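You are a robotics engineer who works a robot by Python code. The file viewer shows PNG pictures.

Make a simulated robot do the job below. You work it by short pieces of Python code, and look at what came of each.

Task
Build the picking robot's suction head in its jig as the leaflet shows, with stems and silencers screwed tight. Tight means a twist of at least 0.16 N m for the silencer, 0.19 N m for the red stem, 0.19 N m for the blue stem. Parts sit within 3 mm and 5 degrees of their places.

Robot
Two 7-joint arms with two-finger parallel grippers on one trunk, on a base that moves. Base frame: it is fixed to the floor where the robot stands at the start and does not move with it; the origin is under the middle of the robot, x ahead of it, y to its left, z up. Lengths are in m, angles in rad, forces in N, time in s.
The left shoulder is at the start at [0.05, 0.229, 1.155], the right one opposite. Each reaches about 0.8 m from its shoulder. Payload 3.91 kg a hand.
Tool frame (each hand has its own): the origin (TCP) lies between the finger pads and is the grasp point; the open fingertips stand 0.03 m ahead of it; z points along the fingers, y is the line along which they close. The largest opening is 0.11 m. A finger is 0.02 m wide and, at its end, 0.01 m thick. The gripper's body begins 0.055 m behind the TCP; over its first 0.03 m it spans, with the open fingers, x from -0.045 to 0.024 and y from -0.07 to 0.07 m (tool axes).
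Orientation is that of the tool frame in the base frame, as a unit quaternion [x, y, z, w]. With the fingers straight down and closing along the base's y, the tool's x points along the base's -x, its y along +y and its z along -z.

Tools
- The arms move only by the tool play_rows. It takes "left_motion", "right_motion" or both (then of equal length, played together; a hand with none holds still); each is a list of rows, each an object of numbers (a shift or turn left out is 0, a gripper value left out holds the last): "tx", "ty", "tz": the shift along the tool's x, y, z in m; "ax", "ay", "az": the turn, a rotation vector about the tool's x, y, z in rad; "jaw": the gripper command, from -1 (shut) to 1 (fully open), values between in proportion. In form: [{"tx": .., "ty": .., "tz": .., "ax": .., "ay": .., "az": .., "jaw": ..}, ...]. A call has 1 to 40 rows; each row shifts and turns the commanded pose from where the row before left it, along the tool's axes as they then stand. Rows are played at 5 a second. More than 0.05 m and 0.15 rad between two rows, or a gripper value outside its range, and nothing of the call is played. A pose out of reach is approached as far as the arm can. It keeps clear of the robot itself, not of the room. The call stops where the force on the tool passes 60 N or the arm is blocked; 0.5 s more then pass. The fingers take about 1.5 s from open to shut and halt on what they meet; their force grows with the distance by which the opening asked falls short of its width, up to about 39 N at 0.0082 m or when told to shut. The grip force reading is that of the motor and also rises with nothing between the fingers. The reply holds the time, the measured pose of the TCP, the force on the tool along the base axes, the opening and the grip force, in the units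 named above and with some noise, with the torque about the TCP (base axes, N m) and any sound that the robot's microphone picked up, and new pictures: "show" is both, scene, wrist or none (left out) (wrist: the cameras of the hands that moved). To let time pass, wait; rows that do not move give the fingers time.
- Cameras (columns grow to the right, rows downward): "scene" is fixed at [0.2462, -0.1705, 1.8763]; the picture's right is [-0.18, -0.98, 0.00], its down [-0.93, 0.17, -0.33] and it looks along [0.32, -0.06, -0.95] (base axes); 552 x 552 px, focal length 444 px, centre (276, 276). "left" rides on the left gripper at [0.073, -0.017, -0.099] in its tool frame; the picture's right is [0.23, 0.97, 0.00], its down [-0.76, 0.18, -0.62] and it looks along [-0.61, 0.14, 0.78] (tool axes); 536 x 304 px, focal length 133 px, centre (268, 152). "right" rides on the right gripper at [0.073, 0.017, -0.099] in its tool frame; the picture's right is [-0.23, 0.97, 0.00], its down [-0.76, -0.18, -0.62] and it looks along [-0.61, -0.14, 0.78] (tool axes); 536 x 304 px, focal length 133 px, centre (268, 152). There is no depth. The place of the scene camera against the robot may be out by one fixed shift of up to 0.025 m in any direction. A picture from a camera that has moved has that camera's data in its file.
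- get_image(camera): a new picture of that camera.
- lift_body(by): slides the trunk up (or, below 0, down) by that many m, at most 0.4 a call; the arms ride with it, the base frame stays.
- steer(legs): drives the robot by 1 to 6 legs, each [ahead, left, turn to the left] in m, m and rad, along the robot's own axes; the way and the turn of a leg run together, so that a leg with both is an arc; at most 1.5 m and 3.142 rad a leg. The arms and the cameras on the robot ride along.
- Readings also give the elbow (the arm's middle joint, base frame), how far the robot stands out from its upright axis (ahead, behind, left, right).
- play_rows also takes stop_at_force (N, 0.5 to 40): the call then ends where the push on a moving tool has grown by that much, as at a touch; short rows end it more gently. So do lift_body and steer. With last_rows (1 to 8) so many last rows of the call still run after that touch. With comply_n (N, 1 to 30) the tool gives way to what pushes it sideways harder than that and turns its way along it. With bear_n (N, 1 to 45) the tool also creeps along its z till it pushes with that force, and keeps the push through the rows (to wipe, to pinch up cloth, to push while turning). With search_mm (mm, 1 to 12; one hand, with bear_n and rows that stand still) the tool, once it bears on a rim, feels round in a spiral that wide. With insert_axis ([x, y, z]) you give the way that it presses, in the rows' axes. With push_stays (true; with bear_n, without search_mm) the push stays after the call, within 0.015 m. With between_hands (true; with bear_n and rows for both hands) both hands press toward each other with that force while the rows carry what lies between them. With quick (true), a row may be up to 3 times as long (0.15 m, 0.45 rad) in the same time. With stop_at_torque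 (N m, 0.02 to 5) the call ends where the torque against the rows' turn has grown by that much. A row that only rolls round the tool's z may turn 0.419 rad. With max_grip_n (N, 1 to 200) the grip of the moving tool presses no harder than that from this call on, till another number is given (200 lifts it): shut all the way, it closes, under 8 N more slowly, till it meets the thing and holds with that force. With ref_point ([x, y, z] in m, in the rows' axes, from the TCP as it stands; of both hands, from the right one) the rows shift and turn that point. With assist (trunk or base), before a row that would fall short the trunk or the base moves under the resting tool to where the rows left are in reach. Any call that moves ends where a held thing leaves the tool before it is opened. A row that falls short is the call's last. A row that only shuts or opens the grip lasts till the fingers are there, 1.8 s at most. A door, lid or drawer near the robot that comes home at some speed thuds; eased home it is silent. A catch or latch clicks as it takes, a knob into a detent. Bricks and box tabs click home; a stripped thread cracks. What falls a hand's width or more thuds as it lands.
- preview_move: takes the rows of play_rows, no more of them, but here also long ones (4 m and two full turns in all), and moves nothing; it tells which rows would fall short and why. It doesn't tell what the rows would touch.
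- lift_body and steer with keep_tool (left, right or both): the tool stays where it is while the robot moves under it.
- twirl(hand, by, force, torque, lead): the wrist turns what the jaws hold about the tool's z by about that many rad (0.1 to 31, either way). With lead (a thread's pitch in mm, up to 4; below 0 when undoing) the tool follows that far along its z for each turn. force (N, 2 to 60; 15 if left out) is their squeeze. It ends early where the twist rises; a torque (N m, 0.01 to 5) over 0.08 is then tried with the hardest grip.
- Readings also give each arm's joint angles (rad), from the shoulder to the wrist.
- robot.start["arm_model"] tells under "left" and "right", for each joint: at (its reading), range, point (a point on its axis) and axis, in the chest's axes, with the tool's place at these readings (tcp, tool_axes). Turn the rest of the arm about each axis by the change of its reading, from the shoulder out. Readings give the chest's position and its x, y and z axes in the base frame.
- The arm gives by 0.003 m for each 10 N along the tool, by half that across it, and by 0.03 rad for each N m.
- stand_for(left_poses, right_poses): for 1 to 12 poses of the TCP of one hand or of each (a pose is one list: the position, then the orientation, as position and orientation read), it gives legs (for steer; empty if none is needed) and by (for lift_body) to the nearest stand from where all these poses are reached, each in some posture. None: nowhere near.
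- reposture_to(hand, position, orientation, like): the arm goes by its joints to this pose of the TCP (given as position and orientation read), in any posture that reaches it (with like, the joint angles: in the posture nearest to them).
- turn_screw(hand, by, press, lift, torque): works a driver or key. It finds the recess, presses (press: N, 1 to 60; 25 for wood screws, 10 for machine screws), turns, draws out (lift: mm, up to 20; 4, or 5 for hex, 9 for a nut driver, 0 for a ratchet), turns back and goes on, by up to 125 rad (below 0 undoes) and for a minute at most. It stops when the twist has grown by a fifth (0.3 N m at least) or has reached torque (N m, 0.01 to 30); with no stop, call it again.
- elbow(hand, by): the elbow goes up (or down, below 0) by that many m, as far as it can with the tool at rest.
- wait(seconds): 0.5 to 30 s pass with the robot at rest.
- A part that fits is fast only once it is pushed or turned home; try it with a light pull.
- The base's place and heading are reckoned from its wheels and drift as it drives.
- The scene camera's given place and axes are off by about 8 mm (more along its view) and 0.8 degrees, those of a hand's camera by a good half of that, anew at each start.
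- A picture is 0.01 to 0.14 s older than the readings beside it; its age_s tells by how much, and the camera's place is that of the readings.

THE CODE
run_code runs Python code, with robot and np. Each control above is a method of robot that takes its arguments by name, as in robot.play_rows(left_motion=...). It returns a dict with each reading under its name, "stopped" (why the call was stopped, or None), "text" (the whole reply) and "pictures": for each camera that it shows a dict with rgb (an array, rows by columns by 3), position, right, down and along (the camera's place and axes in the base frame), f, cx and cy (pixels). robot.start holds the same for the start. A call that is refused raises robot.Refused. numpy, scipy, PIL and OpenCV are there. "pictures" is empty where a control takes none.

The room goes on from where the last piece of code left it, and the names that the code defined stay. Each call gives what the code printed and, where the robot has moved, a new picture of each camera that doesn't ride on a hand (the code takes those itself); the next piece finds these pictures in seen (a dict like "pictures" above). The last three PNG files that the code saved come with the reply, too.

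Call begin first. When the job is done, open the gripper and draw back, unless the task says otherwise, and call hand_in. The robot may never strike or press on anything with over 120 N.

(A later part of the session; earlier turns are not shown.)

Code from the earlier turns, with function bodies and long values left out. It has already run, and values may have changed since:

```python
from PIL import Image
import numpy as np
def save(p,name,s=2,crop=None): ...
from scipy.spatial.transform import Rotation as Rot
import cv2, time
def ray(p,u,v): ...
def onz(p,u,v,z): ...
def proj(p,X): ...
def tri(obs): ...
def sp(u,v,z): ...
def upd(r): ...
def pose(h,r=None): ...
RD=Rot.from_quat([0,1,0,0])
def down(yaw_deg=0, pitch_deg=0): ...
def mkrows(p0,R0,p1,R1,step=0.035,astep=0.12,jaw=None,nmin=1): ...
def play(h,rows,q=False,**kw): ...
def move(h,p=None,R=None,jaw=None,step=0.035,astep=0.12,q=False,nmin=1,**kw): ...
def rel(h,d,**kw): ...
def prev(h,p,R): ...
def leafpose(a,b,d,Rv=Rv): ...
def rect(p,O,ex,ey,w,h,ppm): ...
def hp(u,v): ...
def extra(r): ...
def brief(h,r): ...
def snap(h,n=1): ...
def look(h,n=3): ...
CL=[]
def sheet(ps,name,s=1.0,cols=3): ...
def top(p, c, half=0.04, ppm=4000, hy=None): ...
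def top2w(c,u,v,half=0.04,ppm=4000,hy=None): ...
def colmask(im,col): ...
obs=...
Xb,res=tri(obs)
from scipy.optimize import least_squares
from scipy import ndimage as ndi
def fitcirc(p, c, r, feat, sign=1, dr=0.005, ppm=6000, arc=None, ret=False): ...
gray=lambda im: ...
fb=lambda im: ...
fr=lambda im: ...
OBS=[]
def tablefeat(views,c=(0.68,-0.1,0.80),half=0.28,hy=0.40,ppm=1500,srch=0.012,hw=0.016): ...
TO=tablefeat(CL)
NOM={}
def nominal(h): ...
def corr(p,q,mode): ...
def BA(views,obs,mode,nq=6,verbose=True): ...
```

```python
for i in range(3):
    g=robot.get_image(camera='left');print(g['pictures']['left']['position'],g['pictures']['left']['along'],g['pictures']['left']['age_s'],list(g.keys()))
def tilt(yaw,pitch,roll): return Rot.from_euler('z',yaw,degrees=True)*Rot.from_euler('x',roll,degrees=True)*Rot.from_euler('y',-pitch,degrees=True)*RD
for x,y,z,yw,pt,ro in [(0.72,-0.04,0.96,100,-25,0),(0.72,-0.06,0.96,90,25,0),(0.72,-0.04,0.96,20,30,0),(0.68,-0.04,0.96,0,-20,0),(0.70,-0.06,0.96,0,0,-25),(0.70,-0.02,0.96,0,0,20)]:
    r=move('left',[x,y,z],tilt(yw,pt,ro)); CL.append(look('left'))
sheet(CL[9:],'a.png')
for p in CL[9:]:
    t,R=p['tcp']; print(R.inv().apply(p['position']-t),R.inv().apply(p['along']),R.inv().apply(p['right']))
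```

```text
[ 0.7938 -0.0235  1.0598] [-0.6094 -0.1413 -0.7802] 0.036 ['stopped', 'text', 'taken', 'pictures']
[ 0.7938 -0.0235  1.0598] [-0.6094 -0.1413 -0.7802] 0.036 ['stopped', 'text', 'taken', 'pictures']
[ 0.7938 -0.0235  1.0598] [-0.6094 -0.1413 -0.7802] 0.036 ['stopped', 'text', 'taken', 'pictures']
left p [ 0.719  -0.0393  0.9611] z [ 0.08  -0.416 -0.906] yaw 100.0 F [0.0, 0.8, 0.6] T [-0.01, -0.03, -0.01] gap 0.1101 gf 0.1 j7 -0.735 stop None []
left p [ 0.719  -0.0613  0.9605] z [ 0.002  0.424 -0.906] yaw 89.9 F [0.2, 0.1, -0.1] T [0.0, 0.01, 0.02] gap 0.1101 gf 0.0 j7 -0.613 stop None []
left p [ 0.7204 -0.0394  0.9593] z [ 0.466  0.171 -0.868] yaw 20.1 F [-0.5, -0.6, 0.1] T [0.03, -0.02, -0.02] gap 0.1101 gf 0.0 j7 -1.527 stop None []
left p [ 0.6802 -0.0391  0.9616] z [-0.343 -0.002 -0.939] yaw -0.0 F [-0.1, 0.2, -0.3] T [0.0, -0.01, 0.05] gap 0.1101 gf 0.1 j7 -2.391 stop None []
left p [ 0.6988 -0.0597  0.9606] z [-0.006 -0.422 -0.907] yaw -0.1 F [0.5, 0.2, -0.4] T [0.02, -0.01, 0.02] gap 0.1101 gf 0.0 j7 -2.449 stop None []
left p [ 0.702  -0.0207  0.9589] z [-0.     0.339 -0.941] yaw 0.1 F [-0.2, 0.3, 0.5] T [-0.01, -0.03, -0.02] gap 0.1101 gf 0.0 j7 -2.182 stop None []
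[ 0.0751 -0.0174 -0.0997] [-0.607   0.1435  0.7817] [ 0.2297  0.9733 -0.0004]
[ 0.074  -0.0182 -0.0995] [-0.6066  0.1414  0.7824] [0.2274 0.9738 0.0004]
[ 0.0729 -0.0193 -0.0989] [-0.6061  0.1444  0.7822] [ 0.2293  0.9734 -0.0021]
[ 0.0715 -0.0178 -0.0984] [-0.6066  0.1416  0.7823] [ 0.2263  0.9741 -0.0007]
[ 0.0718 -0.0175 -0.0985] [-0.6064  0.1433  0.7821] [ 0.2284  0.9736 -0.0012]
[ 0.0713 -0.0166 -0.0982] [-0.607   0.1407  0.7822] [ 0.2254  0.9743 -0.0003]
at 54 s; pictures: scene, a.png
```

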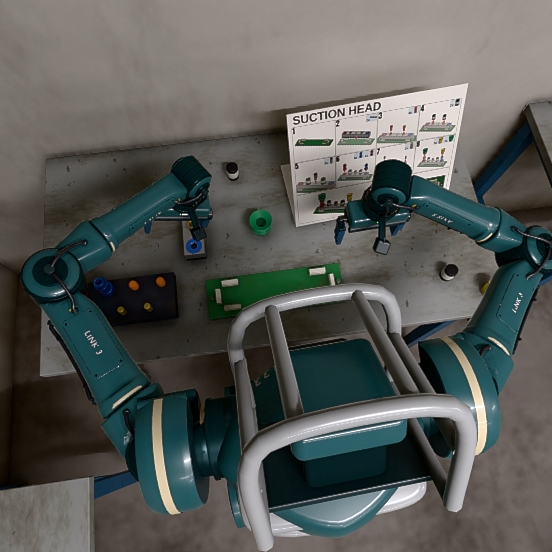

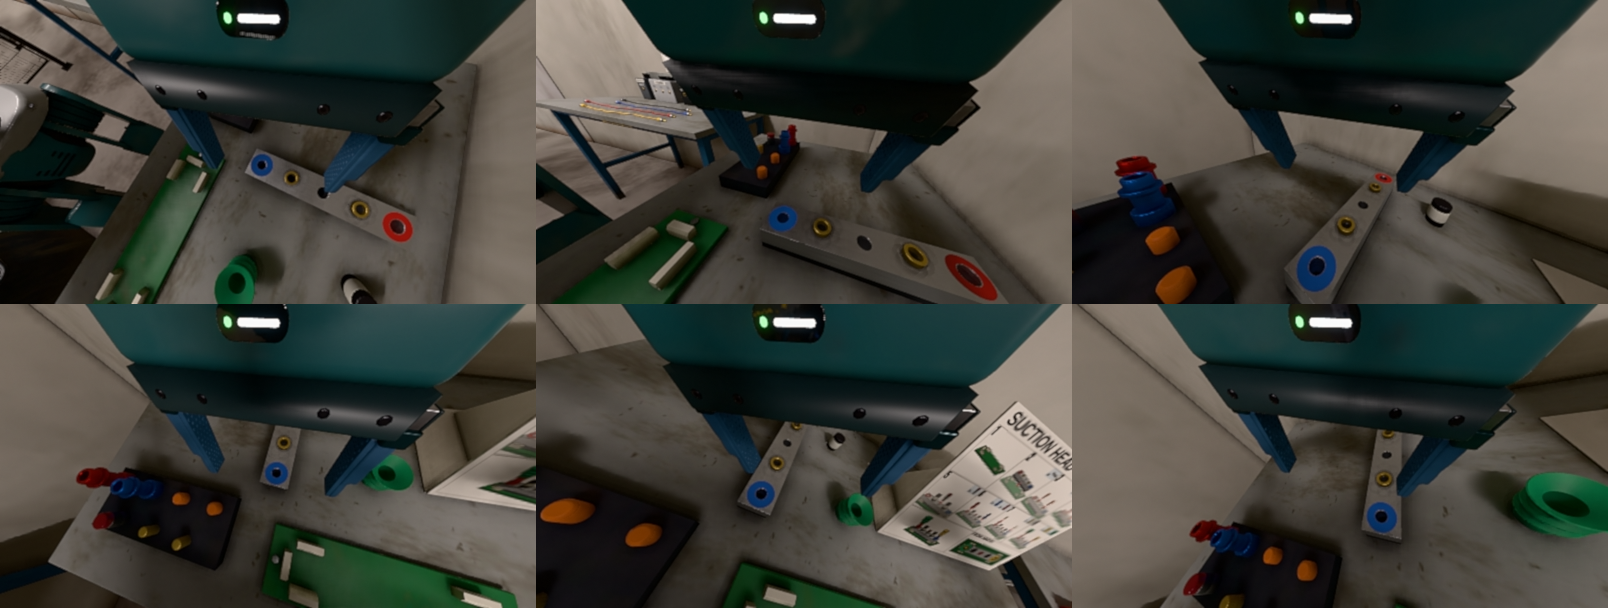

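```python
qL0=np.array([0.0024,0.001,0.0019,-0.0063,-0.0018,0.0122])
OBS=[]
for i,p in enumerate(CL):
    pc=corr(p,qL0,'cam')
    for nm,c,r_,f,sg,ok in [('blue',[0.6938,-0.0411,0.845],0.019,fb,1,[0,1,2,3,5,6,7,8,9,10,11,12,13,14]),('mid',[0.8069,-0.0478,0.845],0.0078,gray,-1,[1,2,3,4,5,7,8,10,11,13,14]),('red',[0.9208,-0.0548,0.845],0.019,fr,1,[4,6,9,10,11])]:
        if i in ok:
            cc,rr,e=fitcirc(pc,c,r_,f,sg,0.004); OBS.append((i,nm,*proj(pc,cc)))
TO=tablefeat([corr(p,qL0,'cam') for p in CL],c=(0.68,-0.1,0.805),srch=0.006); print(len(TO))
for mode in ['cam','tcp']:
    for nq in [6]: q,X=BA(CL,OBS+TO,mode,nq)
# discrepancy in base frame
for p in CL:
    t,R=p['tcp']; Rc=Rot.from_matrix(np.array([p['right'],p['down'],p['along']]).T)
    Rt=Rc*NOM['left'][1].inv(); tt=p['position']-Rt.apply([0.073,-0.017,-0.099])
    print(t,(tt-t)*1000,(Rt*R.inv()).as_rotvec()*1000)
```

```text
309
cam q [ 0.0024 -0.0016  0.0063 -0.003  -0.0023  0.0112] zt 0.7995991238749691 med 0.3163465426466105 cost 30.88818560699824 {'blue': array([ 0.6938, -0.0409,  0.8394]), 'mid': array([ 0.8072, -0.0476,  0.8386]), 'red': array([ 0.9207, -0.0548,  0.8388])}
[[0.21, -0.04], [0.47, 0.49], [0.56, 0.03], [0.24, -0.05], [0.18, 0.11], [-0.36, -0.26], [0.01, 0.18], [0.08, 0.04], [0.18, -0.11], [-0.22, 0.15], [0.1, 0.1], [-0.26, -0.0], [-0.2, -0.16], [-0.12, -0.18], [-0.53, -0.06]]
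tcp q [ 0.0026 -0.0004  0.0067  0.0014  0.0003  0.0085] zt 0.8004538373170061 med 0.31198732494563425 cost 24.843894311495735 {'blue': array([ 0.6931, -0.0399,  0.8403]), 'mid': array([ 0.8058, -0.0464,  0.8396]), 'red': array([ 0.9189, -0.0531,  0.8401])}
[[0.14, 0.14], [-0.19, -0.24], [0.25, 0.56], [-0.01, -0.18], [0.15, 0.17], [0.05, 0.19], [0.16, -0.06], [0.14, 0.32], [-0.16, -0.11], [0.04, -0.26], [-0.05, 0.08], [-0.36, -0.25], [-0.1, -0.18], [0.01, 0.05], [-0.25, 0.06]]
[ 0.5797 -0.0986  0.9499] [ 0.5708 -0.3853 -0.267 ] [-1.2654 -2.2821 -0.68  ]
[ 0.661  -0.0408  0.9899] [-0.2566 -2.0379  0.0697] [-0.3527  0.42   -1.5231]
[ 0.6985 -0.0223  0.9189] [ 2.1439 -0.6928  0.4396] [-2.2961  1.0357 -0.777 ]
[ 0.6819 -0.0008  0.94  ] [ 0.6945 -0.4732  0.2167] [-0.5251 -0.7045  0.6267]
[ 0.7992 -0.0404  0.9479] [ 1.3473 -1.0722  0.2532] [ 0.7057 -0.0896  1.5629]
[ 0.6788 -0.0797  0.9414] [ 0.6961 -0.0441  0.4386] [ 1.406   1.8419 -0.4525]
[ 0.7024 -0.0794  0.9516] [ 0.7899 -1.3421 -1.1634] [0.0845 1.5136 1.6034]
[ 0.7204 -0.0598  0.948 ] [ 0.497  -1.2412  1.0789] [ 0.6543 -1.1121  0.0836]
[ 0.7191 -0.0401  0.9592] [ 1.3861 -0.2801  1.8117] [-0.5928 -1.2424 -0.4367]
[ 0.7194 -0.0396  0.9612] [ 0.5132 -1.5356  1.554 ] [0.3048 0.8781 1.9072]
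[ 0.7199 -0.0612  0.9608] [ 1.354  -1.1073 -0.0588] [-0.4892 -0.8281 -0.6865]
[ 0.7203 -0.039   0.9591] [ 0.7909 -1.9206 -0.0967] [0.0774 0.8121 2.1346]
[ 0.6803 -0.0391  0.9615] [ 1.1432 -0.9013 -1.1355] [-0.3745  0.58   -1.3318]
[ 0.6987 -0.0596  0.9603] [ 1.1348 -0.5696 -0.3475] [0.6232 0.6853 0.4973]
[ 0.7018 -0.0209  0.9588] [ 1.7471  0.4818 -0.7467] [-0.3078  1.0215 -2.0928]
at 54 s; pictures: none, as the robot has not moved
```

```python
OFF={'left':np.array([0.0009,-0.0009,0.0]),'right':np.zeros(3)}
NOM['left']=(np.array([0.073,-0.017,-0.099]),NOM['left'][1])
def corr(p,q,mode='both'):
    o1=np.array(p['position'])-OFF[p['hand']];R1=Rot.from_matrix(np.array([p['right'],p['down'],p['along']]).T)
    t,Rt=p['tcp'];n=NOM[p['hand']];o2=t+Rt.apply(n[0]);R2=Rt*n[1]
    w={'cam':0,'tcp':1,'both':0.5}[mode]
    o=o1*(1-w)+o2*w;R=R1*Rot.from_rotvec(w*(R1.inv()*R2).as_rotvec())
    o=o+R.apply(q[:3]);M=(R*Rot.from_rotvec(q[3:6])).as_matrix()
    d=dict(p);d.update(position=o,right=M[:,0],down=M[:,1],along=M[:,2],f=p['f']*(1+(q[6] if len(q)>6 else 0)));return d
for mode in ['cam','tcp','both']: q,X=BA(CL,OBS+TO,mode,6)
Q={'left':q}
def mark(p,pts,crop=None,s=6,col=(255,255,0),flip=True):
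    im=p['rgb']; 
    if crop is None: crop=(0,0,im.shape[1],im.shape[0])
    crop=[int(c) for c in crop]
    im=np.array(Image.fromarray(im).crop(crop).resize(((crop[2]-crop[0])*s,(crop[3]-crop[1])*s),Image.BICUBIC))
    im=(255*(im/255.)**0.7).astype(np.uint8)
    for X in pts:
        u,v=(proj(p,X)-crop[:2])*s; cv2.circle(im,(int(u),int(v)),2,col,-1)
    return np.ascontiguousarray(im[::-1,::-1]) if flip else im
pc=corr(CL[4],q,'tcp');t,R=pc['tcp']
pts=[t+R.apply([x,y,z]) for x in (-0.01,0.01) for y in (-0.055,0.055) for z in (0.03,0.015,0)]
Image.fromarray(mark(pc,pts,(180,90,380,200),7)).save('a.png')
```

```text
cam q [ 0.0024 -0.0016  0.0063 -0.003  -0.0023  0.0112] zt 0.7995991239075452 med 0.3163465441899122 cost 30.888185606997837 {'blue': array([ 0.6929, -0.04  ,  0.8394]), 'mid': array([ 0.8063, -0.0467,  0.8386]), 'red': array([ 0.9198, -0.0539,  0.8388])}
[[0.21, -0.04], [0.47, 0.49], [0.56, 0.03], [0.24, -0.05], [0.18, 0.11], [-0.36, -0.26], [0.01, 0.18], [0.08, 0.04], [0.18, -0.11], [-0.22, 0.15], [0.1, 0.1], [-0.26, -0.0], [-0.2, -0.16], [-0.12, -0.18], [-0.53, -0.06]]
tcp q [ 0.0021 -0.0002  0.0064  0.0014  0.0003  0.0085] zt 0.8004534464892814 med 0.31223811826197256 cost 24.824092416382562 {'blue': array([ 0.6931, -0.0399,  0.8403]), 'mid': array([ 0.8058, -0.0464,  0.8396]), 'red': array([ 0.9189, -0.0531,  0.8401])}
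[[0.14, 0.14], [-0.2, -0.24], [0.25, 0.56], [-0.01, -0.18], [0.15, 0.17], [0.05, 0.19], [0.16, -0.06], [0.14, 0.32], [-0.16, -0.11], [0.04, -0.26], [-0.05, 0.08], [-0.36, -0.25], [-0.1, -0.18], [0.01, 0.05], [-0.25, 0.06]]
both q [ 0.0022 -0.001   0.0063 -0.0012 -0.0009  0.01  ] zt 0.8000667528193798 med 0.2594244833032092 cost 19.3544007737234 {'blue': array([ 0.693 , -0.0399,  0.8399]), 'mid': array([ 0.806 , -0.0466,  0.8392]), 'red': array([ 0.9192, -0.0536,  0.8396])}
[[0.2, 0.02], [0.16, 0.06], [0.4, 0.31], [0.13, -0.12], [0.15, 0.15], [-0.13, -0.03], [0.11, 0.07], [0.08, 0.19], [0.05, -0.11], [-0.09, -0.06], [0.01, 0.09], [-0.3, -0.16], [-0.14, -0.22], [-0.04, -0.11], [-0.38, -0.01]]
at 54 s; pictures: a.png
```

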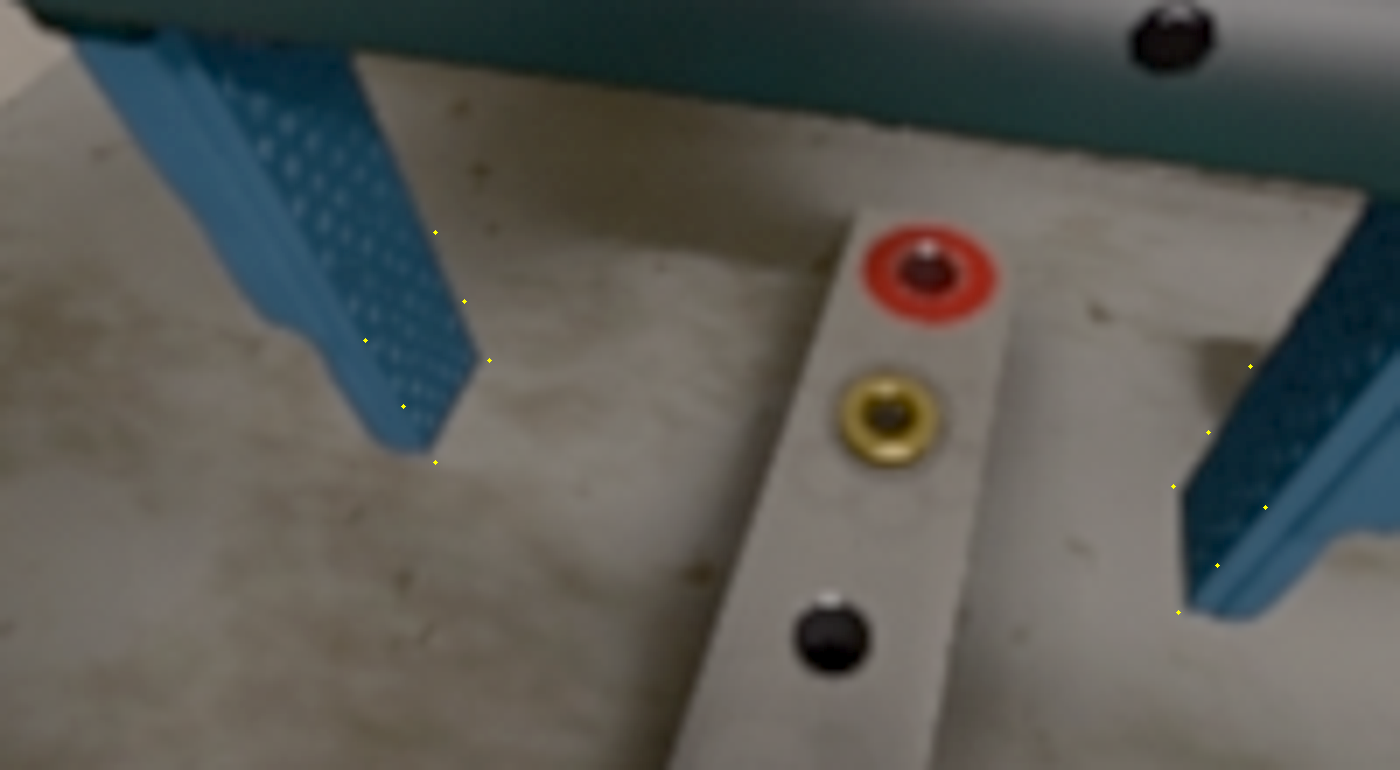

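```python
r=move('left',[0.58,0.16,1.05],down(0))
CR=[]
for x,y,z,yw,pt,ro in [(0.58,-0.38,0.95,0,0,0),(0.57,-0.25,0.93,0,0,0),(0.60,-0.12,0.96,0,0,0),(0.66,-0.10,0.97,20,15,0),(0.66,-0.10,0.97,0,-15,10),(0.60,-0.16,0.96,60,0,0),(0.58,-0.30,0.95,-45,0,0),(0.60,-0.30,0.95,-90,0,0),(0.60,-0.32,0.95,-90,25,0),(0.58,-0.36,0.95,-135,0,0),(0.55,-0.38,0.95,-180,0,0),(0.56,-0.42,0.95,-90,-20,0),(0.55,-0.42,0.95,0,20,-15)]:
    r=move('right',[x,y,z],tilt(yw,pt,ro)); CR.append(look('right'))
sheet(CR,'a.png',0.8,4)
```

```text
left p [0.5792 0.1585 1.0496] z [ 0.004  0.004 -1.   ] yaw -0.3 F [0.4, 0.3, 0.8] T [0.03, -0.02, 0.02] gap 0.1101 gf 0.1 j7 -2.562 stop None []
right p [ 0.5785 -0.3787  0.9486] z [-0.002 -0.    -1.   ] yaw 0.1 F [-1.0, 0.0, -0.3] T [0.01, 0.0, -0.03] gap 0.1102 gf 0.1 j7 -1.913 stop None []
right p [ 0.5706 -0.2538  0.9295] z [-0.002 -0.    -1.   ] yaw 0.1 F [0.3, -0.5, 1.0] T [0.02, -0.01, -0.01] gap 0.1102 gf 0.0 j7 -1.682 stop None []
right p [ 0.599  -0.1182  0.9598] z [ 0.    -0.006 -1.   ] yaw 0.3 F [-0.2, 0.2, 0.4] T [0.05, -0.01, 0.01] gap 0.1102 gf 0.1 j7 -1.719 stop None []
right p [ 0.6603 -0.1     0.9724] z [ 0.244  0.09  -0.966] yaw 20.1 F [0.0, 0.1, 0.9] T [0.01, -0.03, -0.03] gap 0.1102 gf 0.0 j7 -2.114 stop None []
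right p [ 0.6602 -0.0967  0.9695] z [-0.259  0.173 -0.95 ] yaw 2.5 F [-0.1, -0.4, 0.2] T [0.02, -0.02, -0.01] gap 0.1102 gf 0.0 j7 -2.126 stop None []
right p [ 0.6014 -0.1606  0.961 ] z [ 0.004  0.    -1.   ] yaw 60.2 F [0.0, 0.4, -0.3] T [-0.02, 0.03, 0.0] gap 0.1102 gf 0.1 j7 -2.754 stop None []
right p [ 0.5806 -0.2998  0.9498] z [ 0.003 -0.003 -1.   ] yaw -44.7 F [0.2, 0.8, -0.2] T [0.02, -0.03, 0.03] gap 0.1102 gf 0.1 j7 -0.974 stop None []
right p [ 0.6005 -0.2979  0.9511] z [-0.004 -0.001 -1.   ] yaw -90.2 F [-0.9, 0.3, -0.1] T [0.02, 0.02, 0.01] gap 0.1102 gf 0.1 j7 -0.244 stop None []
right p [ 0.5978 -0.3219  0.9477] z [ 0.004 -0.419 -0.908] yaw -90.1 F [0.0, 0.5, 0.1] T [0.0, -0.04, 0.01] gap 0.1102 gf 0.1 j7 -0.155 stop None []
right p [ 0.581  -0.3596  0.9515] z [-0.002 -0.005 -1.   ] yaw -135.1 F [0.1, -0.4, 0.4] T [0.03, 0.01, -0.01] gap 0.1102 gf 0.0 j7 0.511 stop None []
right p [ 0.5503 -0.3803  0.9477] z [ 0.004  0.002 -1.   ] yaw 180.0 F [-0.1, -0.8, 0.2] T [-0.01, -0.02, -0.02] gap 0.1102 gf 0.1 j7 1.328 stop None []
right p [ 0.561  -0.4188  0.9521] z [-0.003  0.343 -0.94 ] yaw -89.9 F [0.2, -0.2, 0.4] T [0.0, 0.01, 0.01] gap 0.1102 gf 0.0 j7 -0.609 stop None []
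right p [ 0.5492 -0.4208  0.9494] z [ 0.338 -0.24  -0.91 ] yaw 5.3 F [-0.5, 0.1, 0.4] T [-0.02, -0.02, -0.01] gap 0.1102 gf 0.1 j7 -1.639 stop None []
at 89 s; pictures: scene, a.png
```

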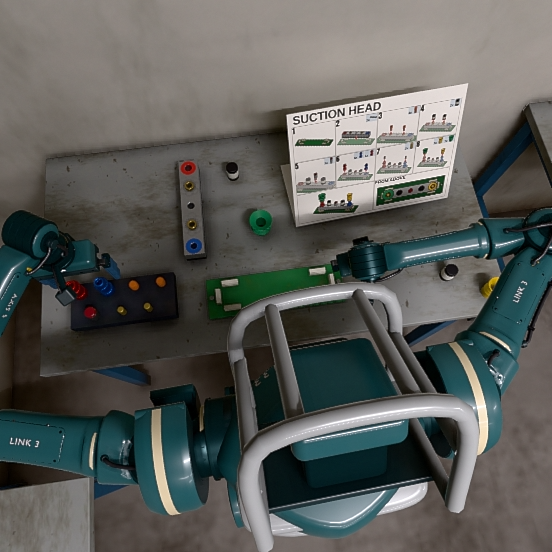

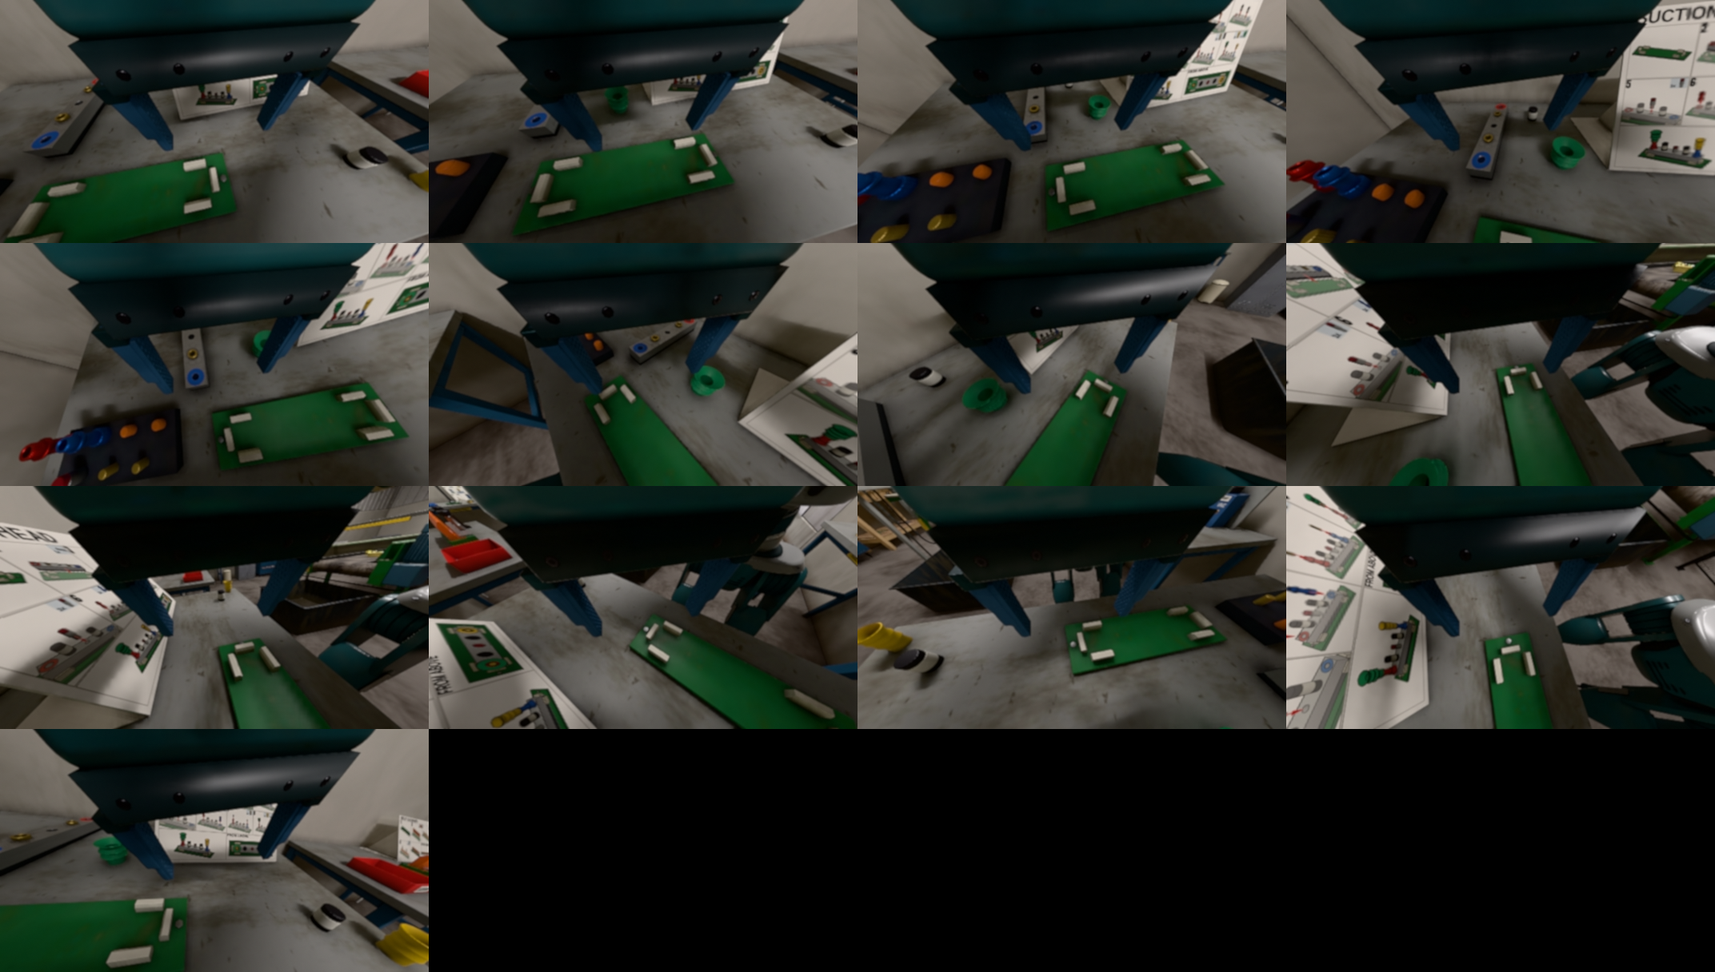

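```python
nominal('right'); NOM['right']=(np.array([0.073,0.017,-0.099]),NOM['right'][1])
D=[]
for p in CR:
    t,R=p['tcp']; Rc=Rot.from_matrix(np.array([p['right'],p['down'],p['along']]).T)
    Rt=Rc*NOM['right'][1].inv(); tt=p['position']-Rt.apply(NOM['right'][0]); D.append(tt-t)
D=np.array(D);print(D.mean(0)*1000,D.std(0)*1000); OFF['right']=D.mean(0)
qR=np.zeros(6)
for it,sr in enumerate([0.016,0.006]):
    V=[corr(p,qR) for p in CR]
    TR=tablefeat(V,c=(0.62,-0.3,0.80),half=0.22,hy=0.42,srch=sr,hw=0.018)
    OR=[]
    for i in [0,1,3,4]:
        cc,rr,e=fitcirc(V[i],X['blue'],0.019,fb,1,0.008); OR.append((i,'blue',*proj(V[i],cc)))
    print(len(TR)); qR,XR=BA(CR,OR+TR,'both',6)
Q['right']=qR
sheet([top(corr(p,qR),[0.56,-0.23,0.805],0.07,1800,0.2) for p in CR[:12]],'a.png',1,2)
pc=corr(CR[0],qR,'tcp');t,R=pc['tcp']
pts=[t+R.apply([x,y,z]) for x in (-0.01,0.01) for y in (-0.055,0.055) for z in (0.03,0.015,0)]
Image.fromarray(mark(pc,pts,(160,90,360,200),7)).save('b.png')
```

```text
[-0.6029  1.1352 -0.667 ] [1.0183 0.4513 0.6168]
220
both q [ 0.0055 -0.0058  0.0114  0.0003  0.0025  0.0053] zt 0.8014275575401332 med 0.2876394932497369 cost 49.4970952782231 {'blue': array([ 0.6964, -0.0389,  0.8344])}
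[[-0.02, 0.04], [-0.03, 0.03], [0.21, 0.4], [-0.06, 0.22], [-0.24, -0.05], [0.41, -0.26], [-0.05, -0.16], [-0.01, 0.09], [0.48, -0.06], [0.07, 0.02], [-0.19, 0.08], [-0.18, -0.09], [-0.08, -0.12]]
265
both q [ 0.0049 -0.0056  0.0121  0.0019  0.0048  0.005 ] zt 0.8012522914194149 med 0.2637773015291352 cost 15.008716672783246 {'blue': array([ 0.6936, -0.041 ,  0.8416])}
[[-0.02, 0.03], [-0.31, 0.09], [0.31, 0.17], [-0.02, 0.01], [-0.25, -0.21], [0.42, -0.25], [-0.12, -0.16], [-0.07, 0.16], [0.44, -0.05], [0.07, 0.12], [-0.14, 0.05], [-0.23, -0.04], [0.07, -0.18]]
at 89 s; pictures: a.png, b.png
```

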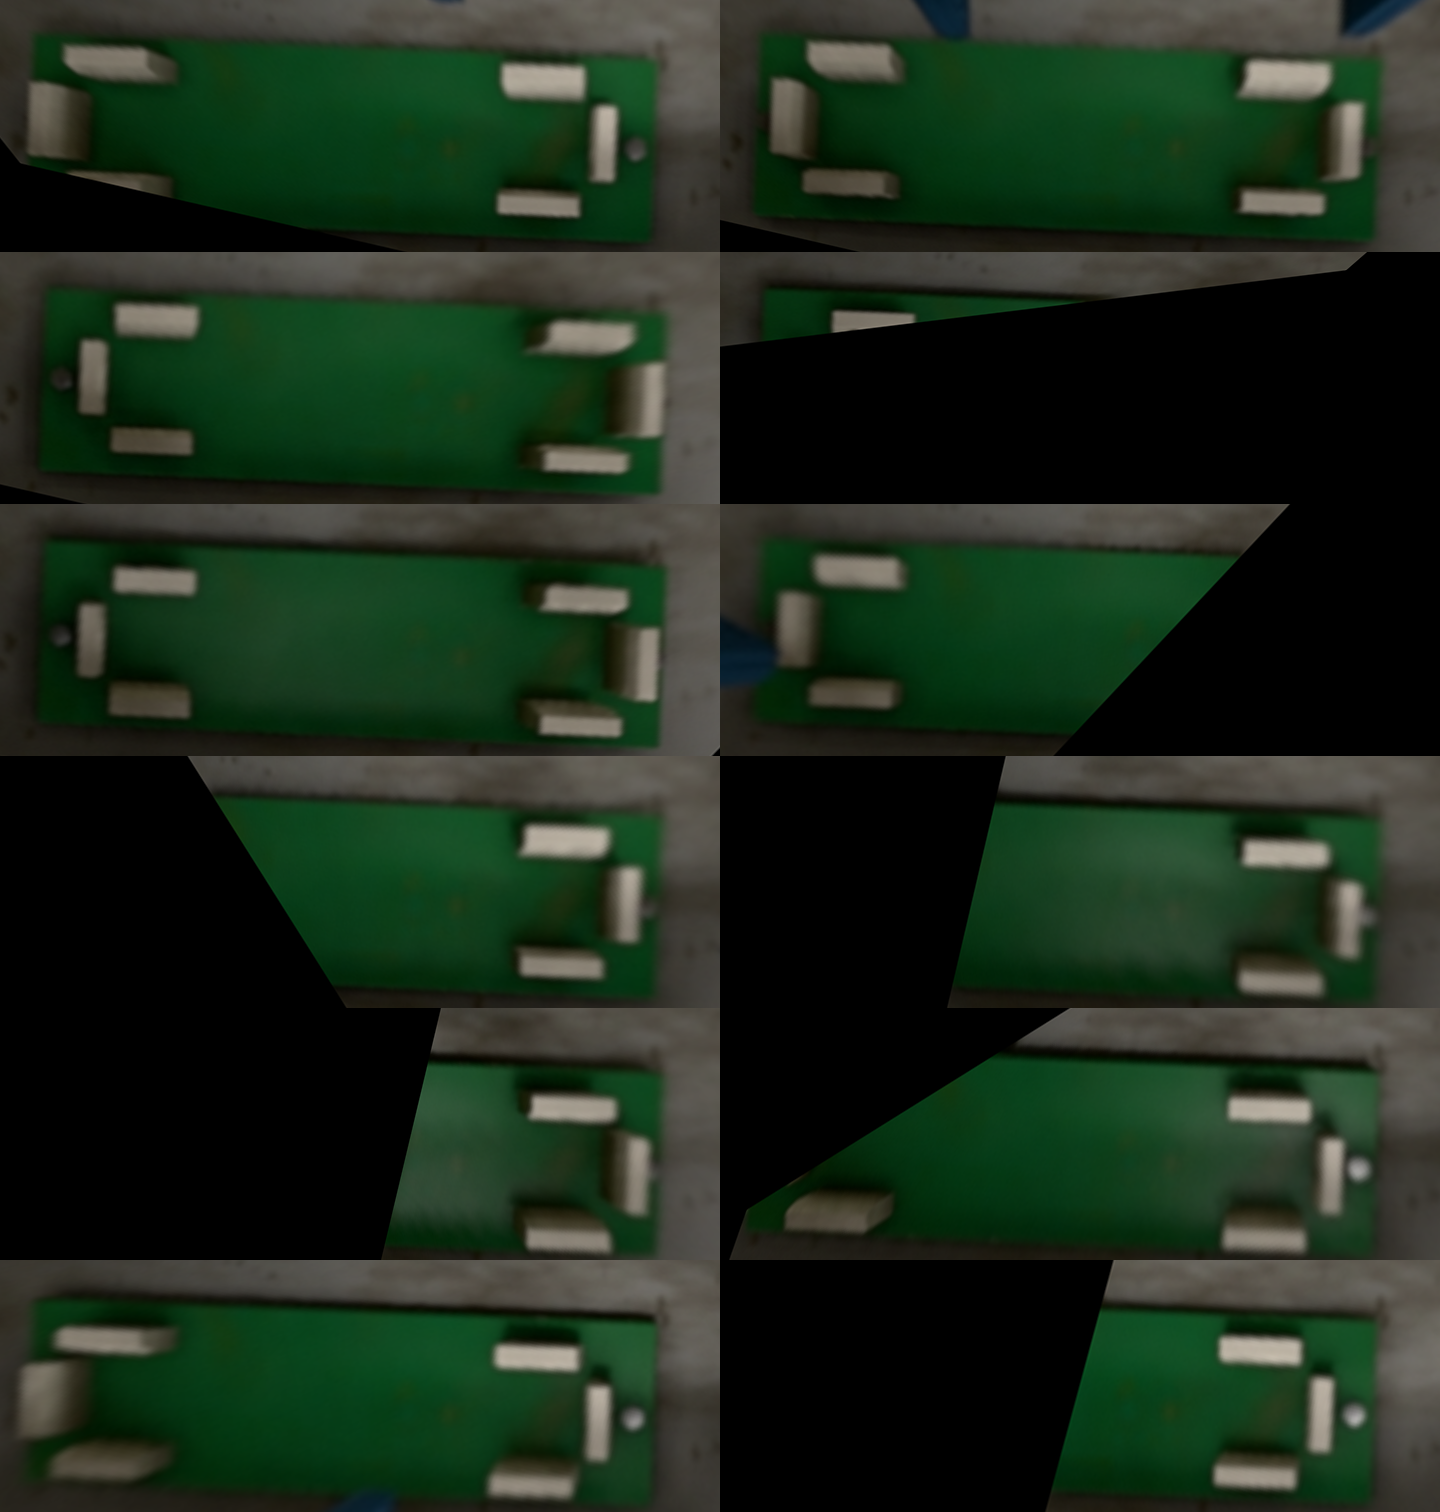

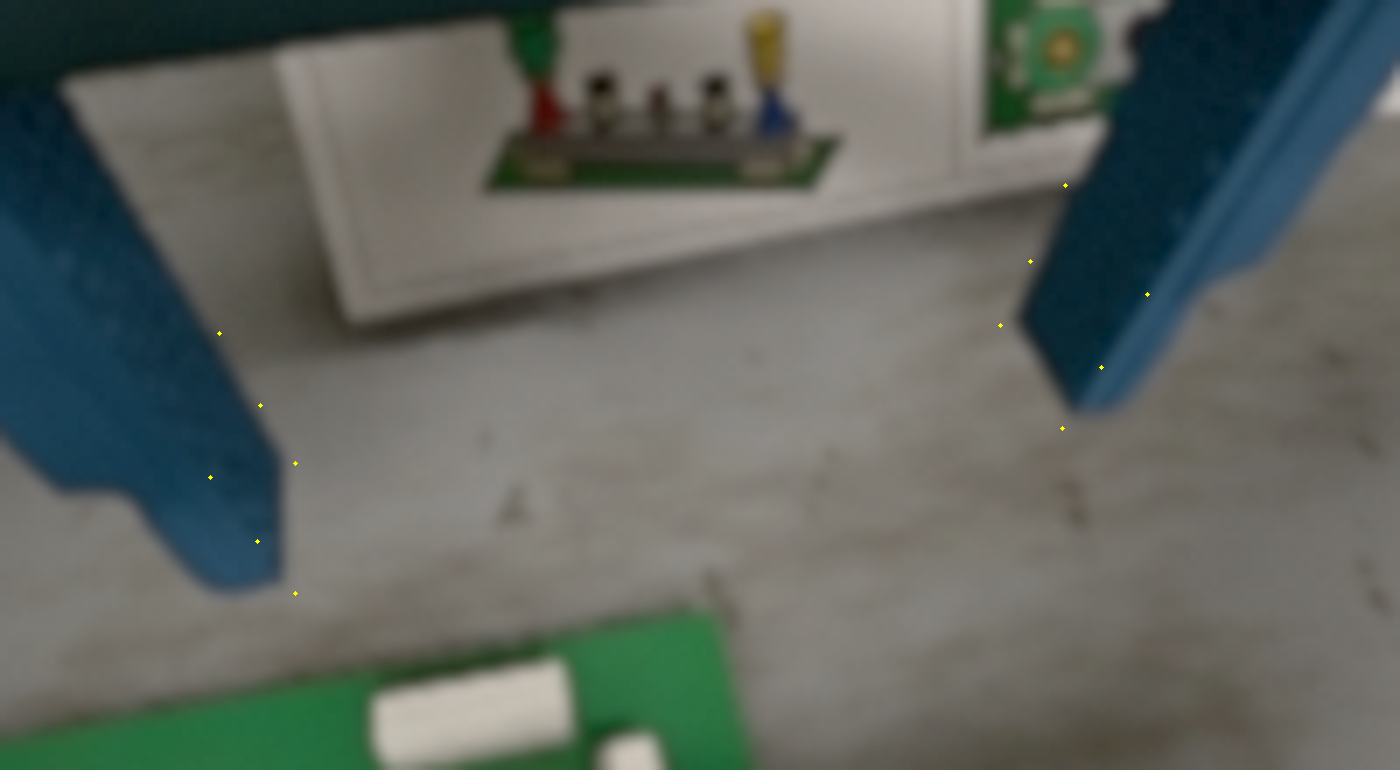

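```python
def see(h,n=3):
    p=look(h,n); return corr(p,Q[h])
r=move('right',[0.52,-0.58,1.03],down(0))
JV=[]
for x,y,z,yw in [(0.58,-0.08,0.95,0),(0.57,-0.09,0.92,0),(0.553,-0.10,0.92,88),(0.553,-0.226,0.93,88),(0.553,-0.30,0.92,88),(0.58,-0.33,0.92,30)]:
    r=move('left',[x,y,z],down(yw)); JV.append(see('left'))
sheet([top(p,[0.555,-0.226,0.806],0.065,2000,0.19) for p in JV],'a.png',1,2)
sheet(JV,'b.png')
```

```text
right p [ 0.5201 -0.5792  1.0291] z [ 0.002  0.002 -1.   ] yaw 0.2 F [0.3, 0.1, 0.0] T [0.0, 0.0, 0.0] gap 0.1102 gf 0.1 j7 -2.435 stop None []
left p [ 0.5808 -0.08    0.9474] z [-0.     0.002 -1.   ] yaw 0.1 F [-0.5, -0.5, 0.1] T [-0.02, -0.02, -0.01] gap 0.1101 gf 0.1 j7 -1.854 stop None []
left p [ 0.5713 -0.0892  0.9207] z [-0.     0.002 -1.   ] yaw 0.1 F [0.4, -0.4, -1.1] T [0.02, -0.01, 0.01] gap 0.1101 gf 0.2 j7 -1.796 stop None []
left p [ 0.5537 -0.1011  0.9208] z [ 0.006 -0.    -1.   ] yaw 88.5 F [0.1, 0.3, 0.6] T [0.03, -0.01, 0.0] gap 0.1101 gf 0.0 j7 -0.176 stop None []
left p [ 0.5522 -0.2258  0.9301] z [-0.001  0.001 -1.   ] yaw 88.2 F [-0.1, 0.4, 0.0] T [-0.03, -0.01, 0.0] gap 0.1101 gf 0.1 j7 -0.005 stop None []
left p [ 0.5531 -0.2983  0.9193] z [-0.004  0.001 -1.   ] yaw 87.7 F [-0.8, 0.5, -0.6] T [0.0, -0.02, -0.01] gap 0.1101 gf 0.1 j7 0.003 stop None []
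left p [ 0.5782 -0.3304  0.9203] z [-0.001  0.002 -1.   ] yaw 30.1 F [0.2, 0.3, -0.2] T [0.0, -0.02, -0.02] gap 0.1101 gf 0.1 j7 -1.094 stop None []
at 104 s; pictures: scene, a.png, b.png
```

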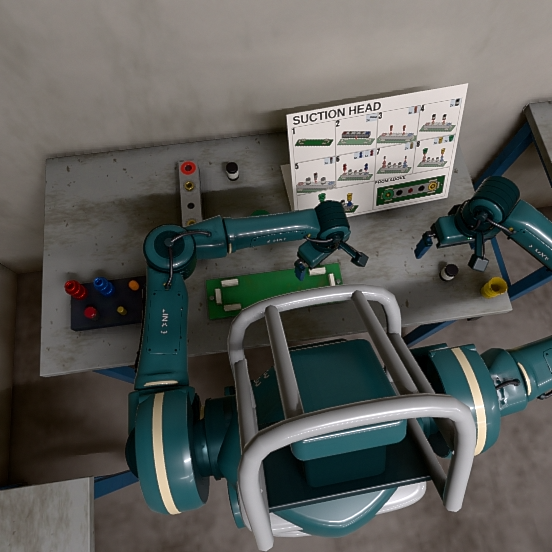

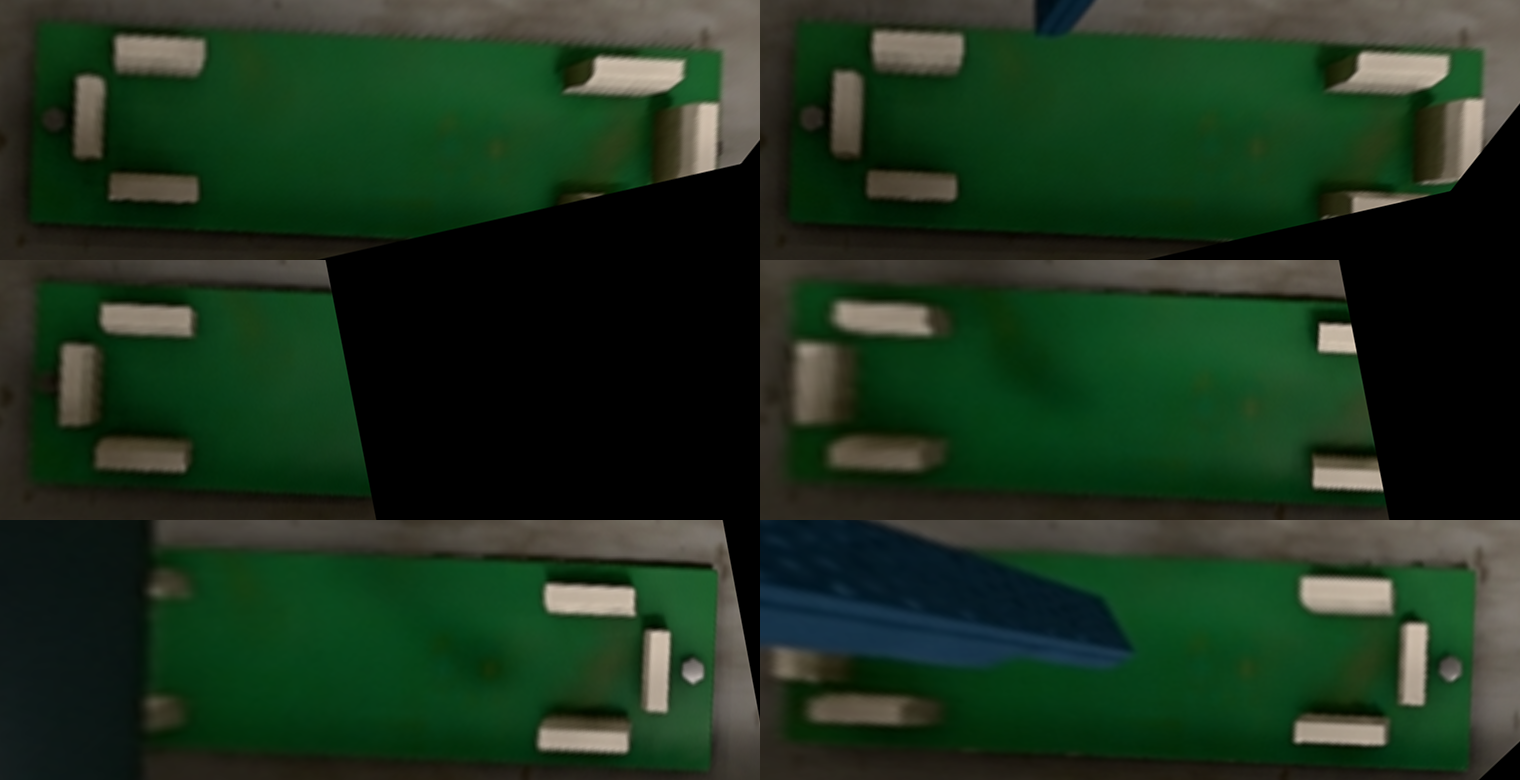

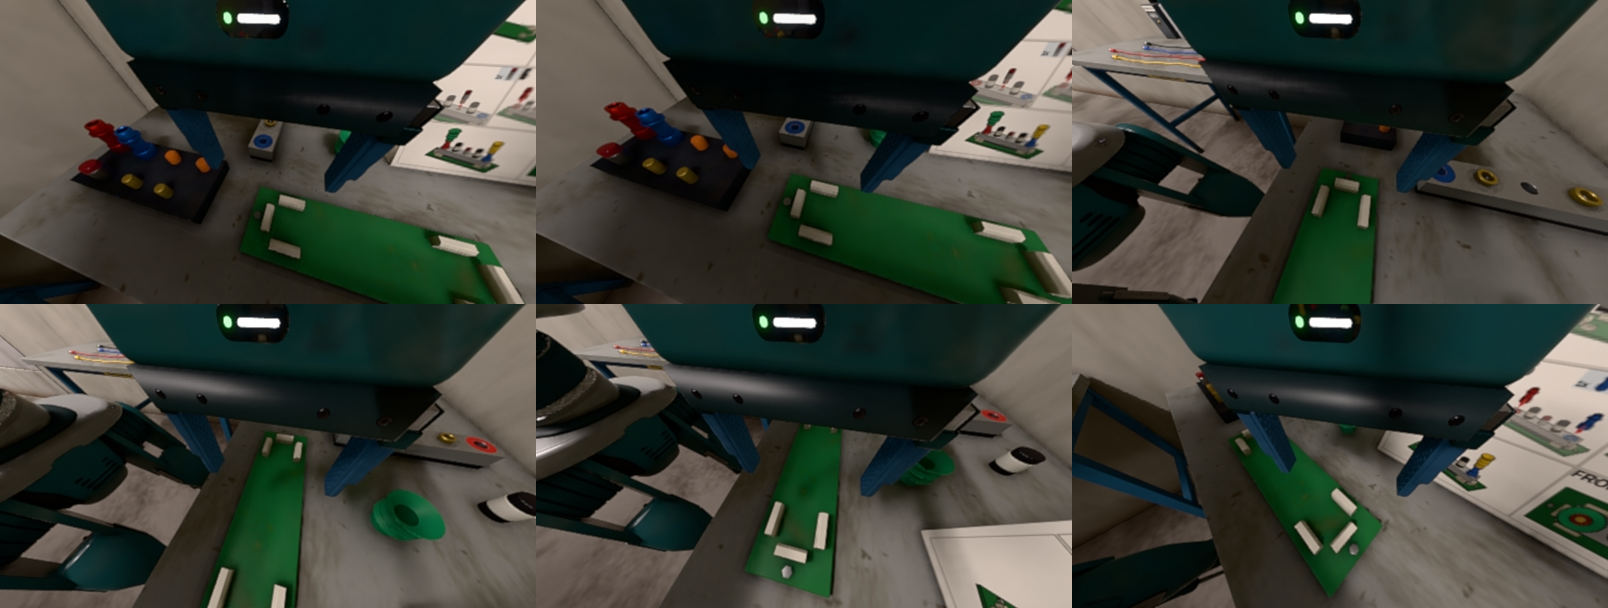

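```python
JC=np.array([0.5523,-0.2228]); JY=87.55
r=move('left',[0.60,-0.12,0.99],down(10))
r=move('left',[0.806,-0.0468,0.94],down(-3.45))
A=see('left')
r=move('left',[0.806,-0.0468,0.89],down(-3.45))
B=see('left')
for p in (A,B):
    print(fitcirc(p,X['mid'],0.0078,gray,-1,0.003))
print(fitcirc(A,X['red'],0.019,fr,1,0.004))
def topr(p,c,yaw,hx,hy,ppm):
    a=np.radians(yaw);f=np.array([np.cos(a),np.sin(a),0]);l=np.array([-np.sin(a),np.cos(a),0])
    return rect(p,np.array(c)+f*hx+l*hy,-l,-f,2*hy,2*hx,ppm)
def grid(im,ppm,st=0.01):
    im=(255*(im/255.)**0.7).astype(np.uint8).copy();h,w=im.shape[:2]
    for k in range(-40,41):
        for j in range(-40,41):
            cv2.circle(im,(int(round(w/2+k*st*ppm)),int(round(h/2+j*st*ppm))),2 if (k==0 or j==0) else 1,(255,255,0) if (k==0 or j==0) else (0,255,255),-1)
    return im
sheet([grid(topr(p,[0.806,-0.0468,0.84],-3.45,0.15,0.05,3500),3500) for p in (A,B,corr(CL[6],Q['left']),corr(CL[2],Q['left']))],'a.png',1,4)
sheet([A,B],'b.png',1.5,2)
```

```text
left p [ 0.6008 -0.1187  0.9898] z [ 0.002 -0.002 -1.   ] yaw 9.5 F [0.2, -0.1, -0.1] T [-0.03, 0.03, -0.01] gap 0.1101 gf 0.1 j7 -1.672 stop None []
left p [ 0.8079 -0.0476  0.9388] z [-0.    -0.002 -1.   ] yaw -3.2 F [1.0, 0.7, 0.5] T [-0.02, 0.03, -0.01] gap 0.1101 gf 0.1 j7 -2.681 stop None []
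left p [ 0.8027 -0.0471  0.8916] z [ 0.     0.006 -1.   ] yaw -3.6 F [-0.7, -0.6, -0.4] T [0.02, -0.01, 0.0] gap 0.1101 gf 0.2 j7 -2.684 stop None []
(array([ 0.8056, -0.0453,  0.8392]), np.float64(0.007438101117399077), np.float64(0.17641915642268444))
(array([ 0.8054, -0.046 ,  0.8392]), np.float64(0.007970678655896207), np.float64(0.08705256580603377))
(array([ 0.918 , -0.052 ,  0.8396]), np.float64(0.017832781556439917), np.float64(0.2611525515525461))
at 109 s; pictures: scene, a.png, b.png
```

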